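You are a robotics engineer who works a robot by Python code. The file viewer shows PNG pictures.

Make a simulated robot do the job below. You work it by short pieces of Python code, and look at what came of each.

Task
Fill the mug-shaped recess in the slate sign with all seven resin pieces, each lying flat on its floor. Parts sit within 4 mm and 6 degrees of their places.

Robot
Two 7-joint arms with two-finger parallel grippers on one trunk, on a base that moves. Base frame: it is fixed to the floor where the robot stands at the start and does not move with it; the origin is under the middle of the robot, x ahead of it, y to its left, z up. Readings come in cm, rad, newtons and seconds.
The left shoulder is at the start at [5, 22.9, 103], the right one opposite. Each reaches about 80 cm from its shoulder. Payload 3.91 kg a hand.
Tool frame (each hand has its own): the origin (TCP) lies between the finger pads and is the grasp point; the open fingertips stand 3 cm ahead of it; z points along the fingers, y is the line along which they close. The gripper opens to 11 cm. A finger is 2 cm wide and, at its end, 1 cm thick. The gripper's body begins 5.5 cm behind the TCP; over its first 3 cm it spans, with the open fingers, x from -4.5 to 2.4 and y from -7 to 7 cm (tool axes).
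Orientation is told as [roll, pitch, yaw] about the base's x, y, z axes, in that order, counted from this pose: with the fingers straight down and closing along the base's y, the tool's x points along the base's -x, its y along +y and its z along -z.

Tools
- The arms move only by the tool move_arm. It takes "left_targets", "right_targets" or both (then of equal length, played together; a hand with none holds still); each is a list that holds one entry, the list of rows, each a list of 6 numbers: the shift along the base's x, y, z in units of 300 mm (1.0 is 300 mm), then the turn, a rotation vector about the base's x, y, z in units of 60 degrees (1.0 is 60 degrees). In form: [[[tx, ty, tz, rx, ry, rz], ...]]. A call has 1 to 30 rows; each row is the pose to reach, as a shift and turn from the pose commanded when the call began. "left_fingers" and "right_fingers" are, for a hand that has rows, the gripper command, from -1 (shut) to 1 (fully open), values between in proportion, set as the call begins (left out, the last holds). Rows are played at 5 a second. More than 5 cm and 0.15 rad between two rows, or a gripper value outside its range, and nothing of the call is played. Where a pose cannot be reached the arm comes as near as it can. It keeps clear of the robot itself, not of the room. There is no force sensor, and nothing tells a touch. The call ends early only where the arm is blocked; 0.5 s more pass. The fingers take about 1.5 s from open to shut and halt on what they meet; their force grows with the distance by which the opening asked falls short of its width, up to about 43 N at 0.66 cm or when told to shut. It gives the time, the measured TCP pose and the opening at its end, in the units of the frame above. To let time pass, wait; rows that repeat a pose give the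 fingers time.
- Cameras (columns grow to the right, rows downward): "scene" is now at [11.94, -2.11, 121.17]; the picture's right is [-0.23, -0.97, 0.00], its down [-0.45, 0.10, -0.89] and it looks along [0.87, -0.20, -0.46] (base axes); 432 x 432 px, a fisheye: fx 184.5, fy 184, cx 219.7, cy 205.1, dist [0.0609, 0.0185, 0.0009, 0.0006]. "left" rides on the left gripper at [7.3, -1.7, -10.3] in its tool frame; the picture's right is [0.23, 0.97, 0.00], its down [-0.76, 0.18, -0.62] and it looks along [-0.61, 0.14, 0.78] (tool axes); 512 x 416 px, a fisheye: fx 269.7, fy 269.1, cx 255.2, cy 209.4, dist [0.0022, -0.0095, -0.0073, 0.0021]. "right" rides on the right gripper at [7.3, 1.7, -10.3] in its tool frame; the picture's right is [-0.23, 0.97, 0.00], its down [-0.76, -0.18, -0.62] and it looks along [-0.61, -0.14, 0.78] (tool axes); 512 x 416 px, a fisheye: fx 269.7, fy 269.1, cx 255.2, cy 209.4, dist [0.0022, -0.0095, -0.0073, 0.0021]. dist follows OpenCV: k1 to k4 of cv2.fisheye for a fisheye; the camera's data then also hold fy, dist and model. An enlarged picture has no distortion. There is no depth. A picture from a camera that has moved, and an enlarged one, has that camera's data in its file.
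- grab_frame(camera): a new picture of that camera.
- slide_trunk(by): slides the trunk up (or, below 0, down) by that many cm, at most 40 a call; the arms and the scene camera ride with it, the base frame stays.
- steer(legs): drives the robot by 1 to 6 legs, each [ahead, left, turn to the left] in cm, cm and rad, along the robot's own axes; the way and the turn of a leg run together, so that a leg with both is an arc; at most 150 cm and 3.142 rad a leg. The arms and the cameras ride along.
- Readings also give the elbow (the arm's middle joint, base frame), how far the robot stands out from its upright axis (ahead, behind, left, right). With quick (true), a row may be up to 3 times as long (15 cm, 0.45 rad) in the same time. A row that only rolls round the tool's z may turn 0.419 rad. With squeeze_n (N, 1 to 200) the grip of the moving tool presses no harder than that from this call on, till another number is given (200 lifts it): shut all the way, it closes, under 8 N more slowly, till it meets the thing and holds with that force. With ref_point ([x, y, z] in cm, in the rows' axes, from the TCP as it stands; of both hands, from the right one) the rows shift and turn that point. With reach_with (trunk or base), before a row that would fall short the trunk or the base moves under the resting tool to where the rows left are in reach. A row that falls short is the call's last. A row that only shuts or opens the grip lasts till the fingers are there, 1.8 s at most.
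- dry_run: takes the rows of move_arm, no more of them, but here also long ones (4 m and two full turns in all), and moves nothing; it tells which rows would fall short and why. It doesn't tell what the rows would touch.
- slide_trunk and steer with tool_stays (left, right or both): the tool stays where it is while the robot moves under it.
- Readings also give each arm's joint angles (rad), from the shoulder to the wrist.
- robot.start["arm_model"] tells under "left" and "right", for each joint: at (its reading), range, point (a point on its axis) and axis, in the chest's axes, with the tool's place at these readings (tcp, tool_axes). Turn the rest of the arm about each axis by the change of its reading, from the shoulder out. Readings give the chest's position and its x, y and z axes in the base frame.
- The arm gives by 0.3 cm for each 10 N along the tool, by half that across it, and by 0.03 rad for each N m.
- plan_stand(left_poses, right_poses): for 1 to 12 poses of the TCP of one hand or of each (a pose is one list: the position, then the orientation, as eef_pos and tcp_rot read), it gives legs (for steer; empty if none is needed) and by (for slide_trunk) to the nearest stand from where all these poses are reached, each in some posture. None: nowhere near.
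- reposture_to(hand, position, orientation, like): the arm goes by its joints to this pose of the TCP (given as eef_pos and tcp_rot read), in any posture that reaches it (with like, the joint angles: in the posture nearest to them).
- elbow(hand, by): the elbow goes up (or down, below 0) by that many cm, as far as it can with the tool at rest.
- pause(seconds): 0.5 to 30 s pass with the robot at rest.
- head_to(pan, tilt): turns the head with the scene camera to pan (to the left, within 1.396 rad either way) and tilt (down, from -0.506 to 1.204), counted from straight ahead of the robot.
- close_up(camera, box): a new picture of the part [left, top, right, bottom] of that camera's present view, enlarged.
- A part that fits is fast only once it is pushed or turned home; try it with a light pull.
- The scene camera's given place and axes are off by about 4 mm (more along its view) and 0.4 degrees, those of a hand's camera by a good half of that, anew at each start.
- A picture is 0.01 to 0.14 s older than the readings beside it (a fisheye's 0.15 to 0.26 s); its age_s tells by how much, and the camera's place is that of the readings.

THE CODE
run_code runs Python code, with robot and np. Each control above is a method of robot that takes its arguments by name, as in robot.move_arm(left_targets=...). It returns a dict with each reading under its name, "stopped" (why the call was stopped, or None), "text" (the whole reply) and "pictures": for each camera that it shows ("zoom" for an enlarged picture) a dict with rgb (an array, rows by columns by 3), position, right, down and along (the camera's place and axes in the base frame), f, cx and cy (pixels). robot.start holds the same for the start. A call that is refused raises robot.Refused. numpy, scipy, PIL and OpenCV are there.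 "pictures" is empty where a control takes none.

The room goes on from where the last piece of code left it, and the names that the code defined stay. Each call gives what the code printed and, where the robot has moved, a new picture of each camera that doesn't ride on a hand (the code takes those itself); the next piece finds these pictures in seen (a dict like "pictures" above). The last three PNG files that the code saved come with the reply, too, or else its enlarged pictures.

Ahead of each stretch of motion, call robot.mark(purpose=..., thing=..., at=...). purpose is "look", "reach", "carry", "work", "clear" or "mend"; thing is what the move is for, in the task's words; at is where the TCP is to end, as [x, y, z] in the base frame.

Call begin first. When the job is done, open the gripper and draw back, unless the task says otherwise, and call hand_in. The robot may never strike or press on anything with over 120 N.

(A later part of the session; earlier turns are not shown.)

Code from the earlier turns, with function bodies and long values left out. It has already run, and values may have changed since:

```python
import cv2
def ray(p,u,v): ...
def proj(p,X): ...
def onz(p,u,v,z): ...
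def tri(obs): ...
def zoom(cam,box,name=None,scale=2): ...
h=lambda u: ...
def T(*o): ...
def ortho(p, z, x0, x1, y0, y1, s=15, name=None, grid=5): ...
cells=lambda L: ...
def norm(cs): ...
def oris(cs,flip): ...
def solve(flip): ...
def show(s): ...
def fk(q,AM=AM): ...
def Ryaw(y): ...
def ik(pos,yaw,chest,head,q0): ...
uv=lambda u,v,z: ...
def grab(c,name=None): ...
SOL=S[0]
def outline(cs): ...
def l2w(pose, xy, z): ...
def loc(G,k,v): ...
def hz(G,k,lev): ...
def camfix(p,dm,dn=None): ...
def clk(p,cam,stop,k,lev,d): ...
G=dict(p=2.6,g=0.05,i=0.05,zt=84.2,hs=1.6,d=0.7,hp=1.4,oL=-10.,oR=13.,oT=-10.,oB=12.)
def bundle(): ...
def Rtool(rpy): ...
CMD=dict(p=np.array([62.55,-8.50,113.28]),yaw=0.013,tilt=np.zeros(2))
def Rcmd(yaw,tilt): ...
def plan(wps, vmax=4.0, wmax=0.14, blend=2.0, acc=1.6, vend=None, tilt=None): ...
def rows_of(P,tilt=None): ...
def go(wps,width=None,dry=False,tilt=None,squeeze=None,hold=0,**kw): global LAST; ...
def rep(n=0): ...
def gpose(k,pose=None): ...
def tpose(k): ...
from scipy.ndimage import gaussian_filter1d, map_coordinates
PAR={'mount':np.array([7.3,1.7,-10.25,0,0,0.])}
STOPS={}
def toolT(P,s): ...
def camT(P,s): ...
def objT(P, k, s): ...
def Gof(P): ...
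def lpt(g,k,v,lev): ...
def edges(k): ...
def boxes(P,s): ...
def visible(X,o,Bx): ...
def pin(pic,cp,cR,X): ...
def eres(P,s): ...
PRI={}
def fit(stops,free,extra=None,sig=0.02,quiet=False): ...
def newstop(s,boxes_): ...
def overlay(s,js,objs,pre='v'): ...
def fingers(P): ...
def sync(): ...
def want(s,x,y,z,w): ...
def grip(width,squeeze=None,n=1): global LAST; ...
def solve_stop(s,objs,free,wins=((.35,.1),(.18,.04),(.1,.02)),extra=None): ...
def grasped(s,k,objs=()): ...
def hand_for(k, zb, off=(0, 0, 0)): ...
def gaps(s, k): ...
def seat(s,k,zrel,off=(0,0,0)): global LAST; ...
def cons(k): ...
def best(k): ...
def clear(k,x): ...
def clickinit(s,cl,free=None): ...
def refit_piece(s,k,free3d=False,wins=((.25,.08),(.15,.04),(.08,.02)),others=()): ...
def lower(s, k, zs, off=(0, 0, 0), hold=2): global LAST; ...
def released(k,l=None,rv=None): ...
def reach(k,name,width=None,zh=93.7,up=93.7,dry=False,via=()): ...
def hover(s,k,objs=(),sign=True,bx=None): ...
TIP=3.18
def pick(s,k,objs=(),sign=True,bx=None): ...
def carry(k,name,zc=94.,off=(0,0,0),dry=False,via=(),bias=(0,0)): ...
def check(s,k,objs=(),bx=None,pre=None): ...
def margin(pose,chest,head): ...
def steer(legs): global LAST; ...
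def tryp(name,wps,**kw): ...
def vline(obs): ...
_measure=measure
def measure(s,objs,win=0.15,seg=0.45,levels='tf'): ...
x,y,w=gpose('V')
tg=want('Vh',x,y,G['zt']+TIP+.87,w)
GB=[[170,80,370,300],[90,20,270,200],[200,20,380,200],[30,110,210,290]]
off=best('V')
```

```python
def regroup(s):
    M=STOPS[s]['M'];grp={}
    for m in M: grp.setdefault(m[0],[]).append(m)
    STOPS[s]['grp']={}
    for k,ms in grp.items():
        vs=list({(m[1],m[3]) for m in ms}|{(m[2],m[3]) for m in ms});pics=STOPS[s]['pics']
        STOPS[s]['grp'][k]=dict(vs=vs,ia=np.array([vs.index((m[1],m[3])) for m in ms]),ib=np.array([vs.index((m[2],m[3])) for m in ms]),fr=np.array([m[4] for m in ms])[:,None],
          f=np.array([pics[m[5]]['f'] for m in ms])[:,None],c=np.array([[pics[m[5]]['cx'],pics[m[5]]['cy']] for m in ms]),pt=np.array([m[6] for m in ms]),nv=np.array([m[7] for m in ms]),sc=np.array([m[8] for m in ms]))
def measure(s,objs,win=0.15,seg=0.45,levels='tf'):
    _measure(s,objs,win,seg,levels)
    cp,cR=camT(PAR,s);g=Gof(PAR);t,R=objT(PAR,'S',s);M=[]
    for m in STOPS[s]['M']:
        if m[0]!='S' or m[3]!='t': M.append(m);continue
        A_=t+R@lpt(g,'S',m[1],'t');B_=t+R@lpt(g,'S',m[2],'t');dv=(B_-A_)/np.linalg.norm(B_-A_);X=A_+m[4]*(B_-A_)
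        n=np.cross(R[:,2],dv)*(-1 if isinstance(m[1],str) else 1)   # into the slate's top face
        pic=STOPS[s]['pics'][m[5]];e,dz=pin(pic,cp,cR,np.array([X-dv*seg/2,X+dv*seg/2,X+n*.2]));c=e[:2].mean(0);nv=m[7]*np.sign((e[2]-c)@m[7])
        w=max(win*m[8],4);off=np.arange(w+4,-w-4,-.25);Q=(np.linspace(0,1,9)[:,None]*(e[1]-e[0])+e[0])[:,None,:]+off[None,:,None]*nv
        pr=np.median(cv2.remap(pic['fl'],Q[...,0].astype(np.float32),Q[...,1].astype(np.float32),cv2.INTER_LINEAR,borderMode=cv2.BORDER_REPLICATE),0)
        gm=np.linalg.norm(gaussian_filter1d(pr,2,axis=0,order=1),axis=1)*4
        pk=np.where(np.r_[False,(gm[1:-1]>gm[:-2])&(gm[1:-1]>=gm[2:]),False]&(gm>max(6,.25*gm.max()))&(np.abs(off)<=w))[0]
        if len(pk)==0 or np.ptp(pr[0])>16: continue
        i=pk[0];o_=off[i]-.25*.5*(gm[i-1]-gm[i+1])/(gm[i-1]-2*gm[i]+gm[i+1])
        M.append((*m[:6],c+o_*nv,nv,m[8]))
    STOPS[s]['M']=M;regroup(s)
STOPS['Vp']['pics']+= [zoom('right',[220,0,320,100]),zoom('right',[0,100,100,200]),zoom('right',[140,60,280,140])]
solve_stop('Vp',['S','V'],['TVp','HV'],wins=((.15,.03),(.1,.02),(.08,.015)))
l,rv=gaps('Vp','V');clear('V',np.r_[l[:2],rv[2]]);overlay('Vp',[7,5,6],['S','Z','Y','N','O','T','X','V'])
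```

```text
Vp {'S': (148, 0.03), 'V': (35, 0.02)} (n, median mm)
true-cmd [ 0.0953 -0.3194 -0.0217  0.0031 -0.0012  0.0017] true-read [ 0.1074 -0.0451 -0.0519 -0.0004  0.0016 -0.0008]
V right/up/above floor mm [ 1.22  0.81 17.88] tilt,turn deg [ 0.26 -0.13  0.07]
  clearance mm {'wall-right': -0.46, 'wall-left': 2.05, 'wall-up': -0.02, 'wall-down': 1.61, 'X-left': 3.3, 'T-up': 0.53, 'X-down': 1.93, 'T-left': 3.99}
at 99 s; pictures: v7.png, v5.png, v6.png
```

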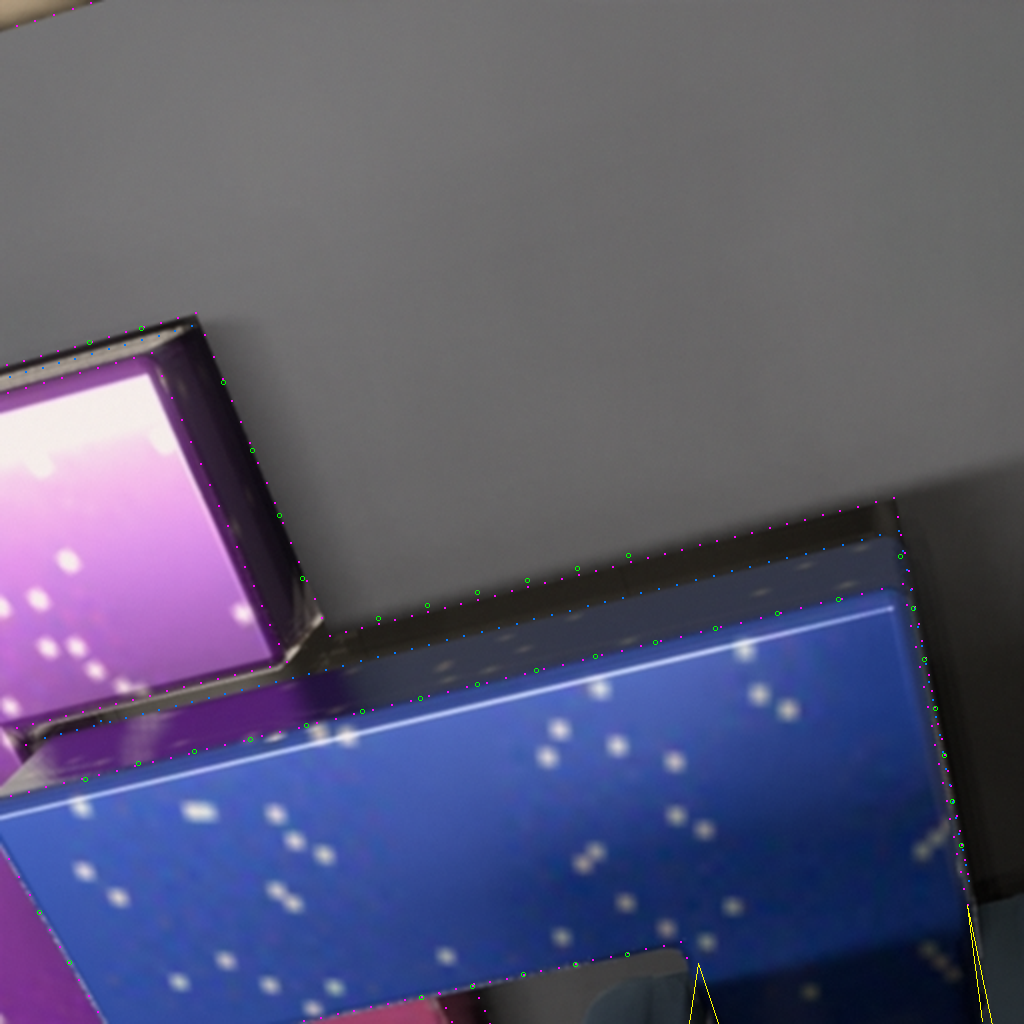

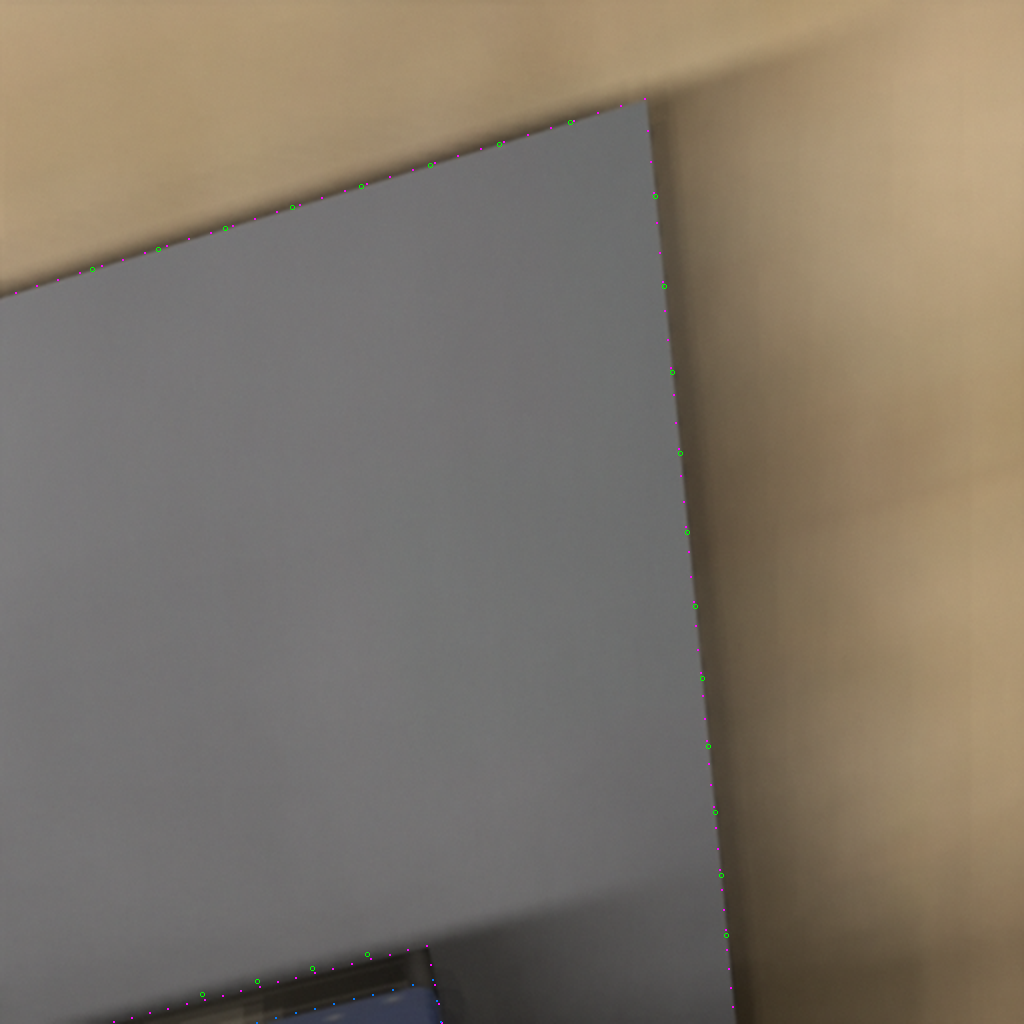

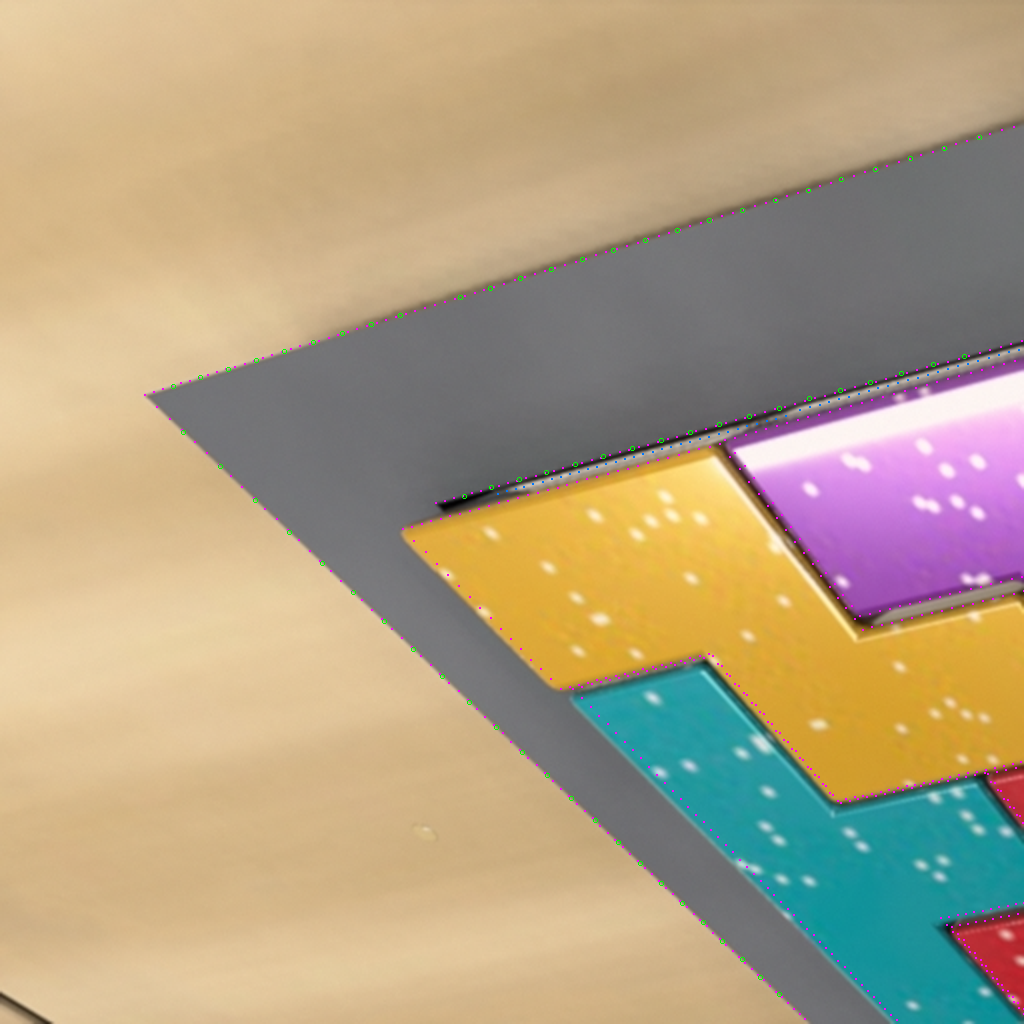

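```python
BX=[[170,80,370,300],[90,20,270,200],[220,0,340,130],[0,100,130,270],[140,60,280,140]]
lower('Vp','V',[1.76,1.4,1.05],np.array([.025,0.0,0]),hold=2)
l,rv=check('Vm','V');overlay('Vm',[0,4],['S','Z','Y','N','O','T','X','V'])
```

```text
V right/up/above floor mm [ 1.22  0.81 17.88] tilt,turn deg [ 0.26 -0.13  0.07]
rows 5 stopped None t 100.4 cmd [ 70.7  -38.41  91.41] -191.94 | read [70.75, -38.77, 91.47] [ -0.23   0.   168.28] w 2.41
  q [-1.04, 0.7, 1.417, 2.162, -1.801, 1.951, 0.166] elbow uvz [ 49.9 -25.2  99.6] chest [45.52, 10.85, 111.3]
Vm {'S': (150, 0.03), 'V': (35, 0.03)} (n, median mm)
true-cmd [ 0.1052 -0.318   0.0535  0.004  -0.0006  0.004 ] true-read [ 0.0566  0.0404 -0.0048  0.      0.0002  0.0002]
Vm {'S': (149, 0.02), 'V': (35, 0.03)} (n, median mm)
true-cmd [ 0.1077 -0.3148  0.0584  0.0037 -0.0004  0.0039] true-read [ 0.059   0.0435  0.0001 -0.0002  0.0004  0.    ]
slip [ 0.0095 -0.005   0.0023  0.0008 -0.0022 -0.0008]
V right/up/above floor mm [ 0.19  0.03 11.28] tilt,turn deg [ 0.2  -0.16  0.1 ]
  clearance mm {'wall-right': 0.56, 'wall-left': 1.01, 'wall-up': 0.75, 'wall-down': 0.82, 'X-left': 2.28, 'T-up': 1.32, 'X-down': 1.12, 'T-left': 2.95}
at 100 s; pictures: scene, v0.png, v4.png
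```

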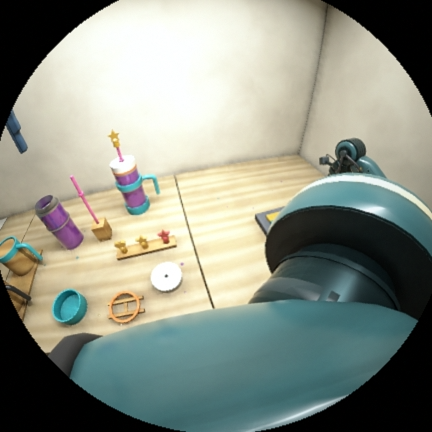

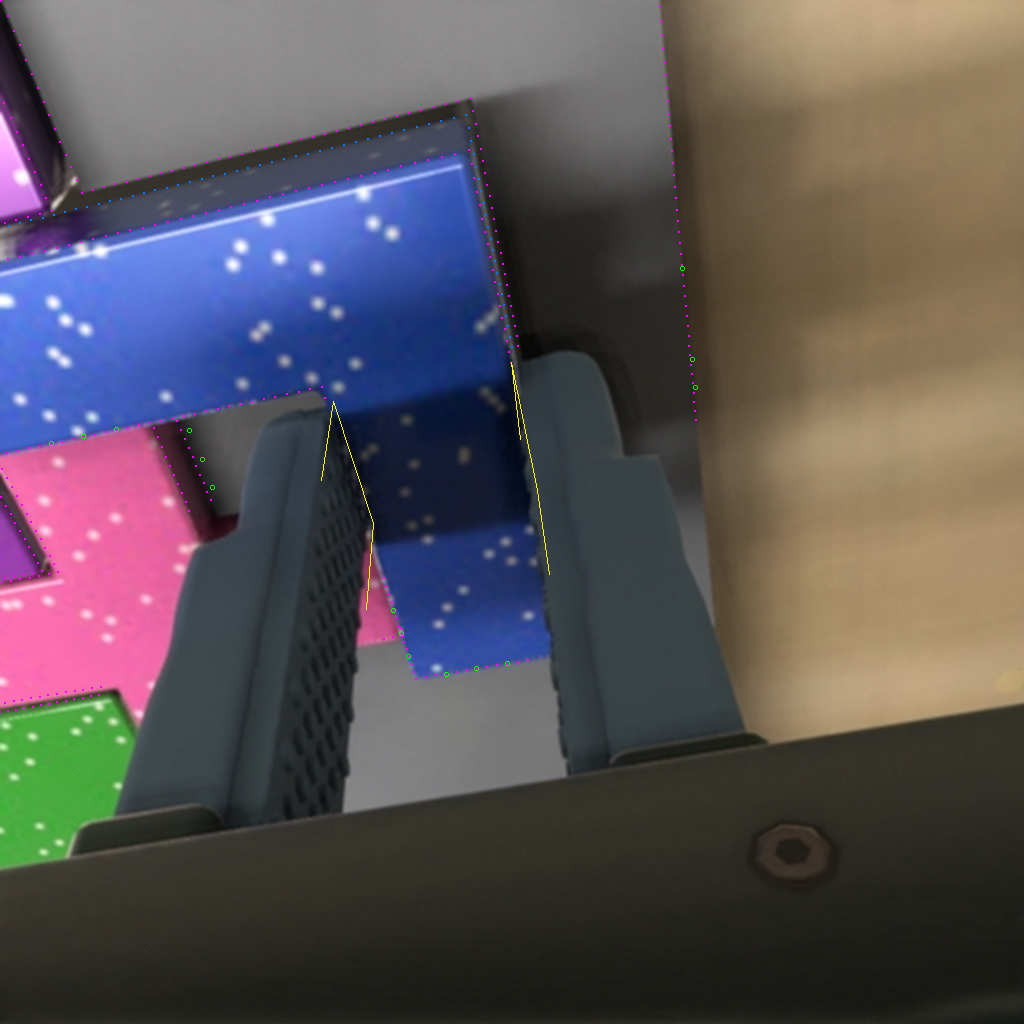

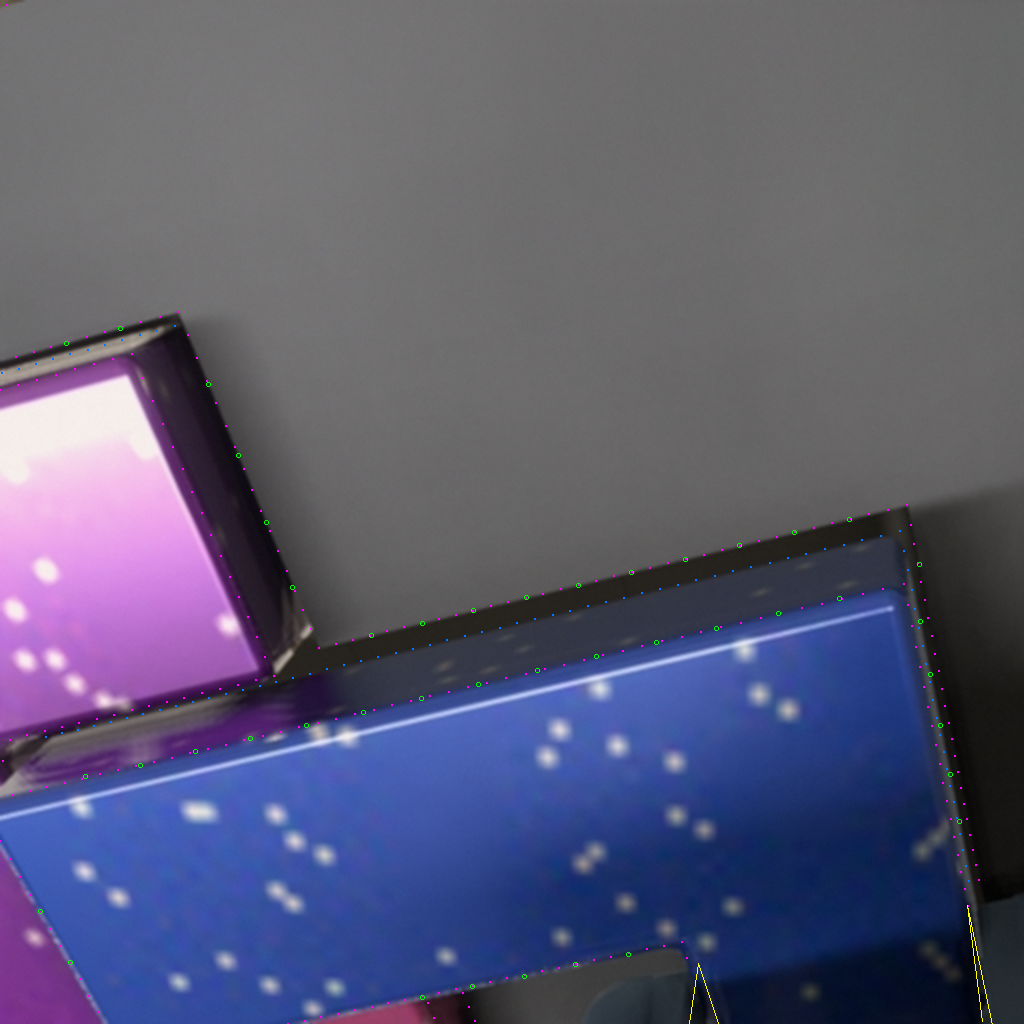

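```python
lower('Vm','V',[.9,.6,.35,.12],np.array([.005,0.0,.001]),hold=2)
l,rv=check('Vd','V');overlay('Vd',[0],['S','Z','Y','N','O','T','X','V'])
```

```text
V right/up/above floor mm [ 0.19  0.03 11.28] tilt,turn deg [ 0.2  -0.16  0.1 ]
rows 6 stopped None t 101.7 cmd [ 70.7 -38.4  90.4] -191.98 | read [70.75, -38.75, 90.38] [ -0.23   0.   168.28] w 2.41
  q [-1.038, 0.688, 1.384, 2.162, -1.824, 1.925, 0.159] elbow uvz [ 49.5 -25.1  99.6] chest [45.52, 10.86, 111.31]
Vd {'S': (141, 0.04), 'V': (35, 0.04)} (n, median mm)
true-cmd [ 0.0994 -0.2627  0.027   0.0036 -0.0008  0.0043] true-read [ 0.0501  0.0907  0.0507 -0.0003 -0.     -0.0002]
Vd {'S': (137, 0.03), 'V': (35, 0.02)} (n, median mm)
true-cmd [ 0.1014 -0.2566  0.042   0.0027 -0.0007  0.0042] true-read [ 0.0521  0.0968  0.0658 -0.0012  0.0002 -0.0003]
slip [ 0.0056 -0.0121  0.0106 -0.0007 -0.0015  0.0008]
V right/up/above floor mm [-0.54 -0.13  1.11] tilt,turn deg [ 0.26 -0.13  0.17]
  clearance mm {'wall-right': 1.23, 'wall-left': 0.28, 'wall-up': 0.88, 'wall-down': 0.63, 'X-left': 1.58, 'T-up': 1.51, 'X-down': 0.9, 'T-left': 2.18}
at 102 s; pictures: scene, v0.png
```

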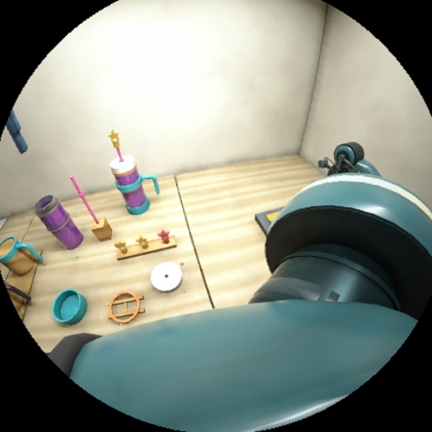

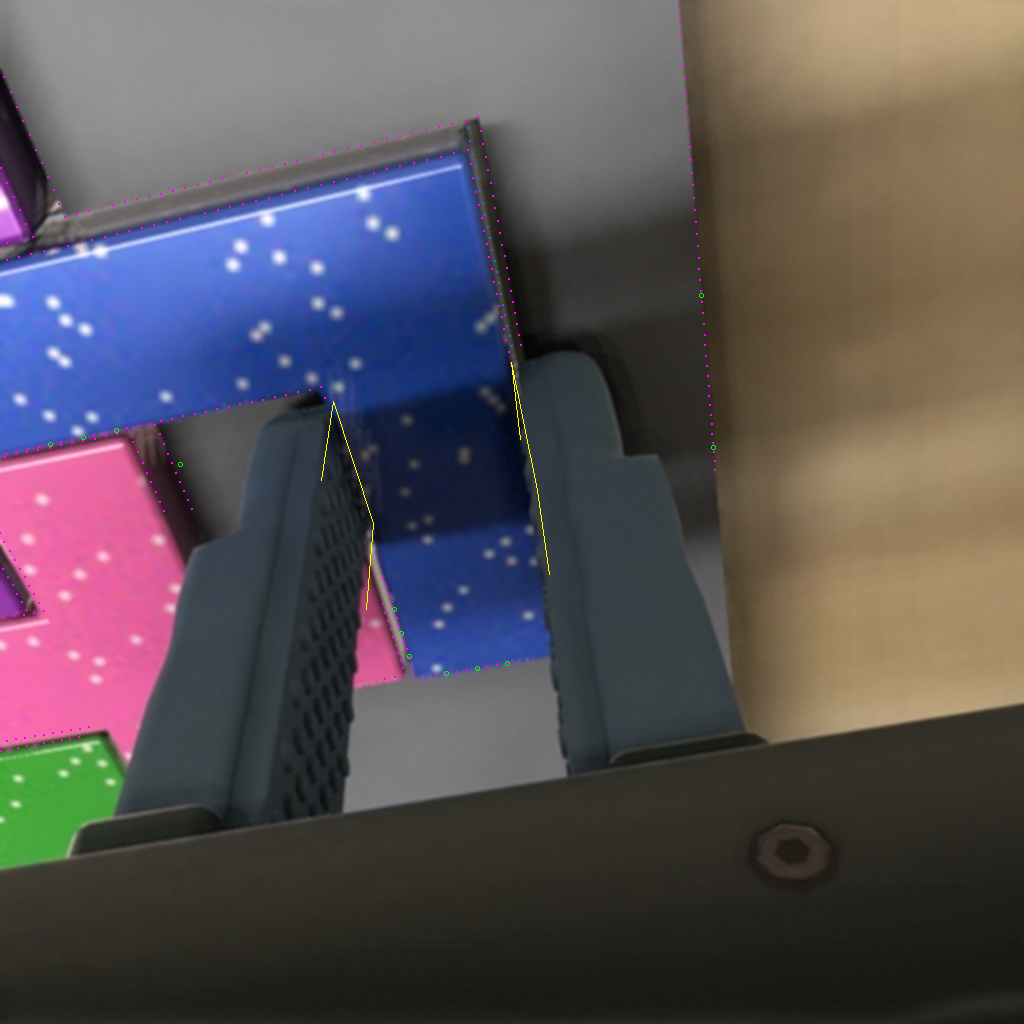

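```python
robot.mark(purpose='clear',thing='blue resin piece',at=[77.,-33.,107.])
grip(3.8);released('V',l,rv)
path=[(*CMD['p'][:2],94.,CMD['yaw']),(77,-33,107,CMD['yaw'])]
go(path,dry=True,vmax=3.5,acc=1.4,vend=1.,blend=1.5)
```

```text
rows 1 stopped None t 102.3 cmd [ 70.7 -38.4  90.4] -191.98 | read [70.75, -38.75, 90.38] [ -0.23   0.   168.28] w 3.82
  q [-1.04, 0.688, 1.384, 2.162, -1.824, 1.925, 0.159] elbow uvz [ 49.5 -25.1  99.6] chest [45.51, 10.86, 111.3]
9 right hand would fall short: row 4, 5, 6, 7, 8, 9 (row 4: joint 1, 6 at its end (1 is at the shoulder); short by 0.6 cm and 0.0 rad; another posture of the arm reaches the last pose; with reach_with the robot looks for a place from which the rows are in reach)
at 102 s; pictures: scene
```

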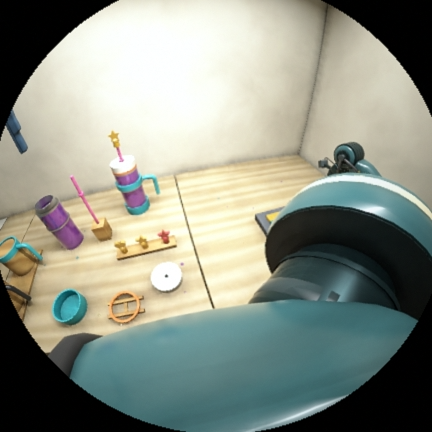

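```python
robot.mark(purpose='clear',thing='blue resin piece',at=[70.7,-38.7,104.4])
LAST=robot.slide_trunk(by=14);CMD['p'][2]+=14;rep()
grab('right','r')
zoom('right',[110,40,310,240],'a')
```

```text
rows 0 stopped None t 104.6 cmd [ 70.7 -38.4 104.4] -191.98 | read [70.86, -38.56, 104.44] [ -0.23   0.   168.28] w 3.82
  q [-1.035, 0.684, 1.374, 2.162, -1.833, 1.922, 0.157] elbow uvz [ 49.5 -25.4 113.4] chest [45.46, 10.84, 125.39]
at 105 s; pictures: scene, r.png, a.png
```

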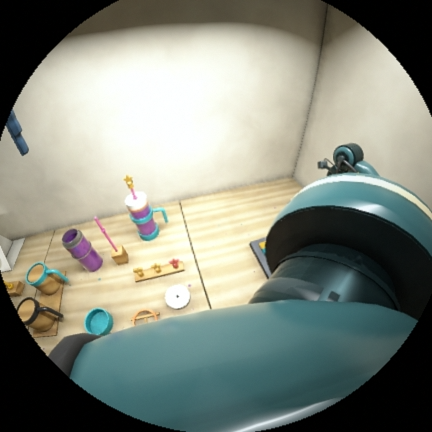

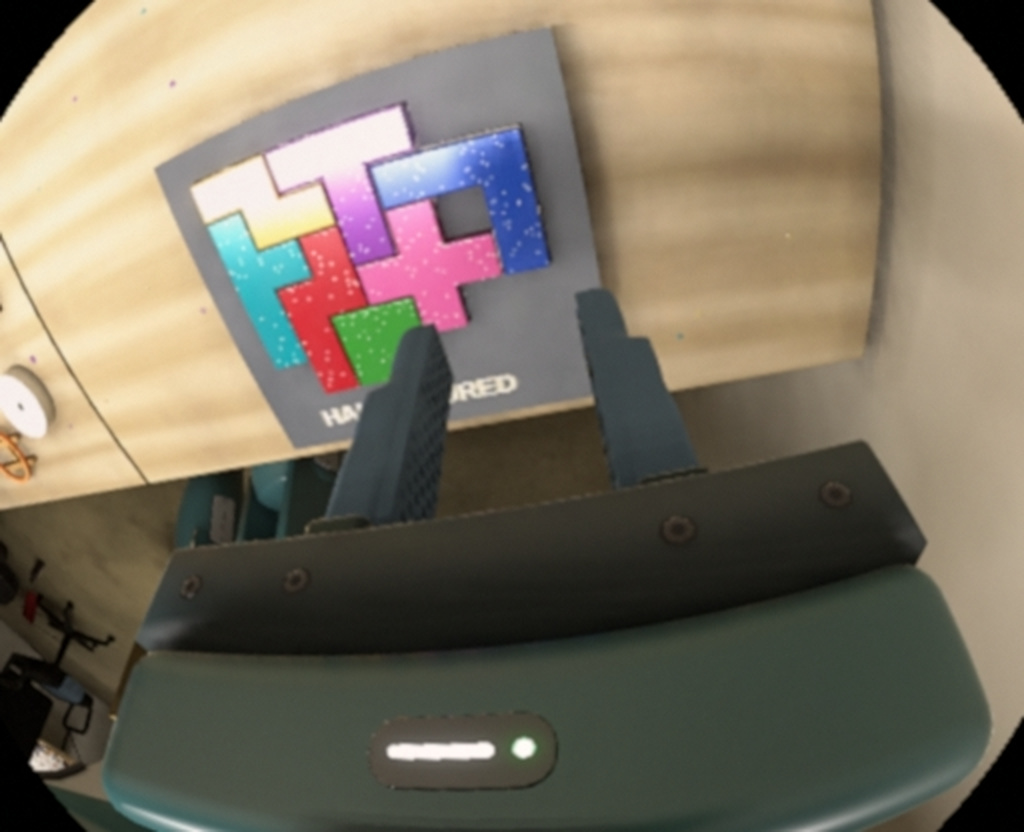

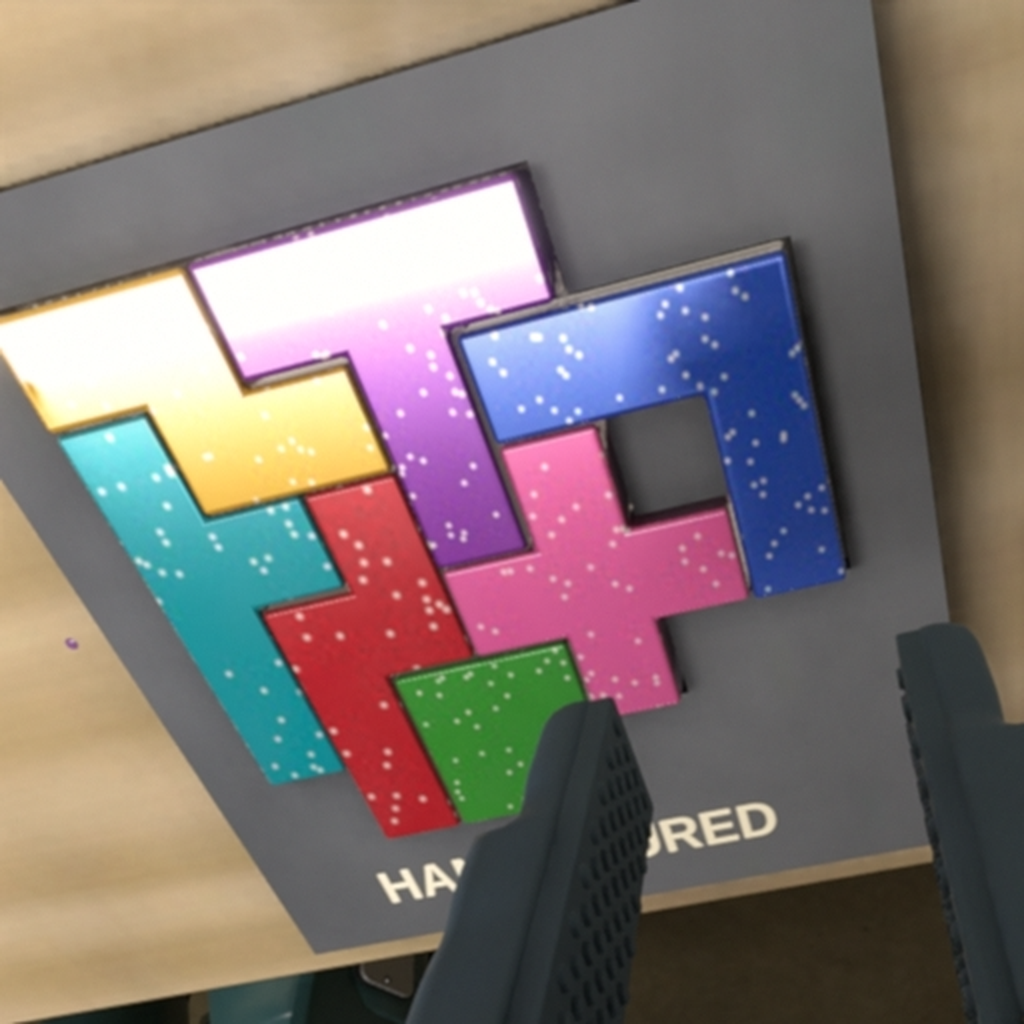

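```python
grip(11)
newstop('F',[[70,50,190,170],[160,10,290,140],[120,110,240,230],[200,80,310,210]])
PAR['TF'][:2]+=[.05,.08]
solve_stop('F',['S'],['TF'],wins=((.25,.06),(.15,.03),(.1,.02)))
keep={k:PAR['I'+k].copy() for k in SOL}
overlay('F',[0,3],list(SOL)+['S'])
for k in SOL:
    refit_piece('F',k,wins=((.15,.04),(.1,.02)))
    PAR['I'+k]=keep[k]
Lf=grab('left');px=proj(Lf,np.array([72,-30,87.]));print(px)
grab('left','l')
```

```text
rows 1 stopped None t 106.0 cmd [ 70.7 -38.4 104.4] -191.98 | read [70.84, -38.66, 104.36] [ -0.23   0.   168.28] w 10.97
  q [-1.035, 0.684, 1.375, 2.162, -1.831, 1.923, 0.157] elbow uvz [ 49.5 -25.4 113.4] chest [45.44, 10.85, 125.39]
F {'S': (226, 0.02)} (n, median mm)
true-cmd [ 0.1141 -0.2148  0.0097  0.0027 -0.0009  0.0035] true-read [-0.0252  0.0486  0.0534 -0.0012 -0.0001 -0.0011]
F {'Z': (33, 0.14)} (n, median mm)
Z right/up/above floor mm [-0.65 -0.67  0.  ] tilt,turn deg [-0.    0.   -0.15]
F {'Y': (49, 0.19)} (n, median mm)
Y right/up/above floor mm [0.22 0.78 0.  ] tilt,turn deg [0.  0.  0.1]
F {'N': (44, 0.1)} (n, median mm)
N right/up/above floor mm [-0.69 -0.03  0.  ] tilt,turn deg [-0.    0.    0.01]
F {'T': (40, 0.17)} (n, median mm)
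T right/up/above floor mm [-1.38 -0.5   0.  ] tilt,turn deg [0.   0.   0.13]
F {'O': (38, 0.07)} (n, median mm)
O right/up/above floor mm [-0.62  0.01  0.  ] tilt,turn deg [-0.    0.    0.14]
F {'X': (48, 0.08)} (n, median mm)
X right/up/above floor mm [-0.78 -0.15  0.  ] tilt,turn deg [-0.    0.   -0.06]
F {'V': (43, 0.06)} (n, median mm)
V right/up/above floor mm [-0.83 -0.6   0.  ] tilt,turn deg [-0.    0.    0.12]
[ 66.6463 -42.9232]
at 106 s; pictures: scene, v0.png, v3.png, l.png
```

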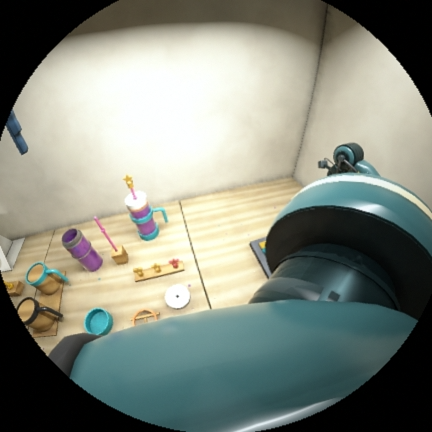

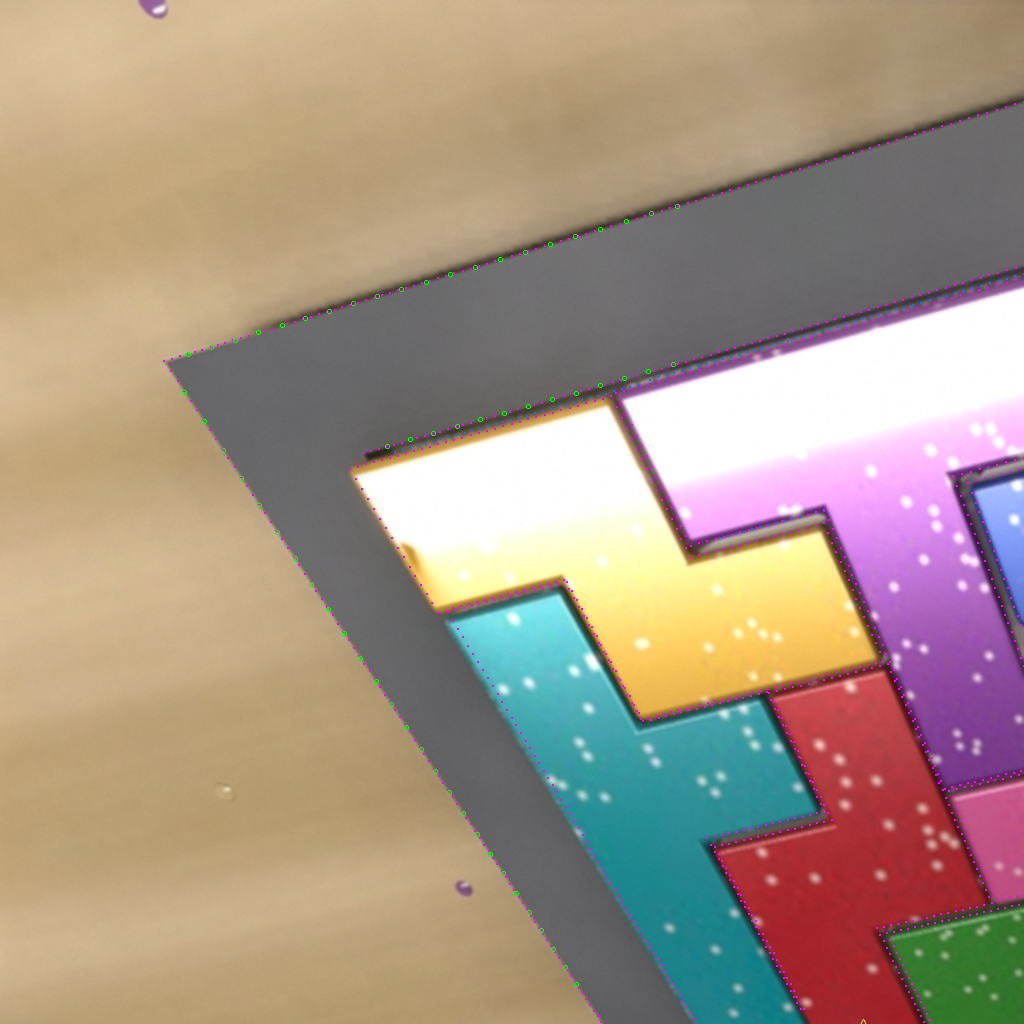

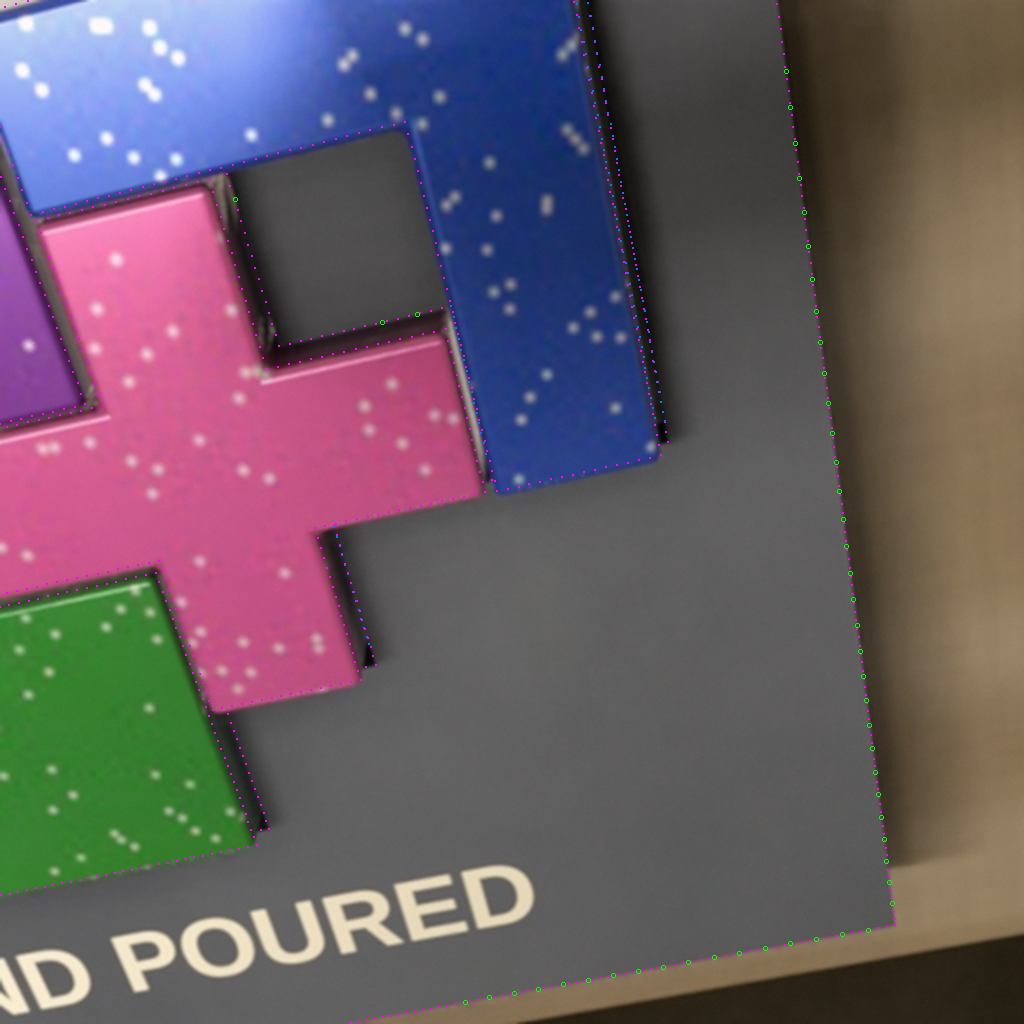

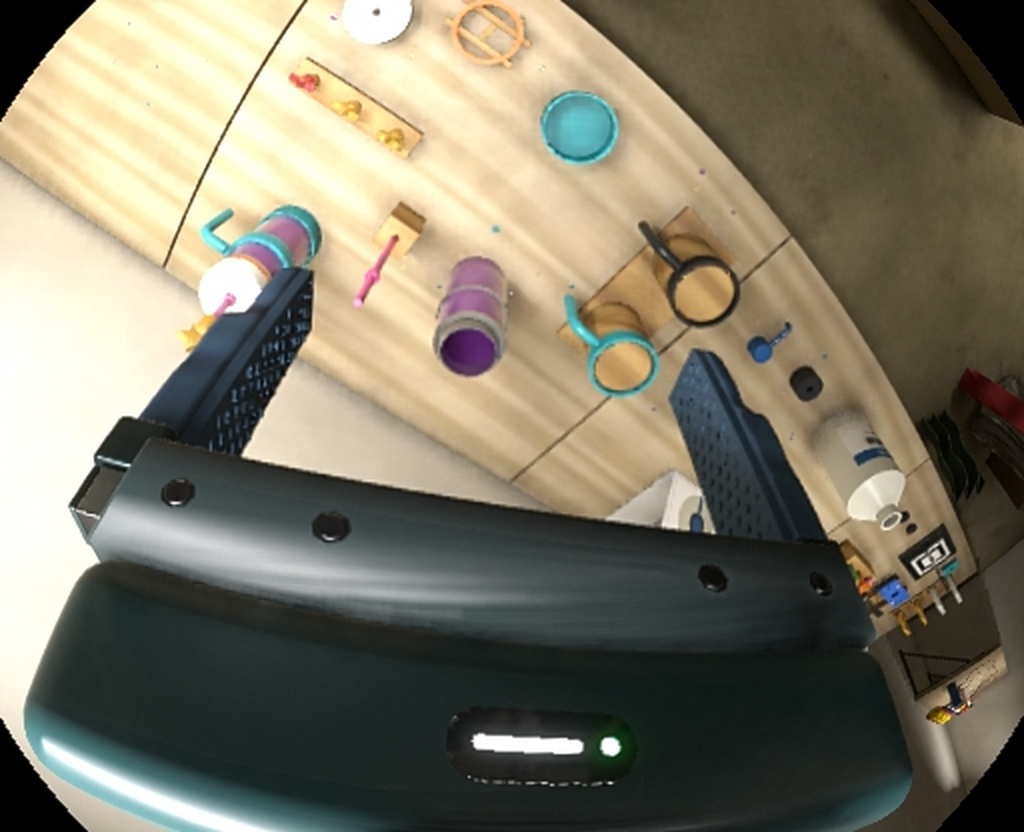

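Request:
hand_in()

```text
Handed in.
```

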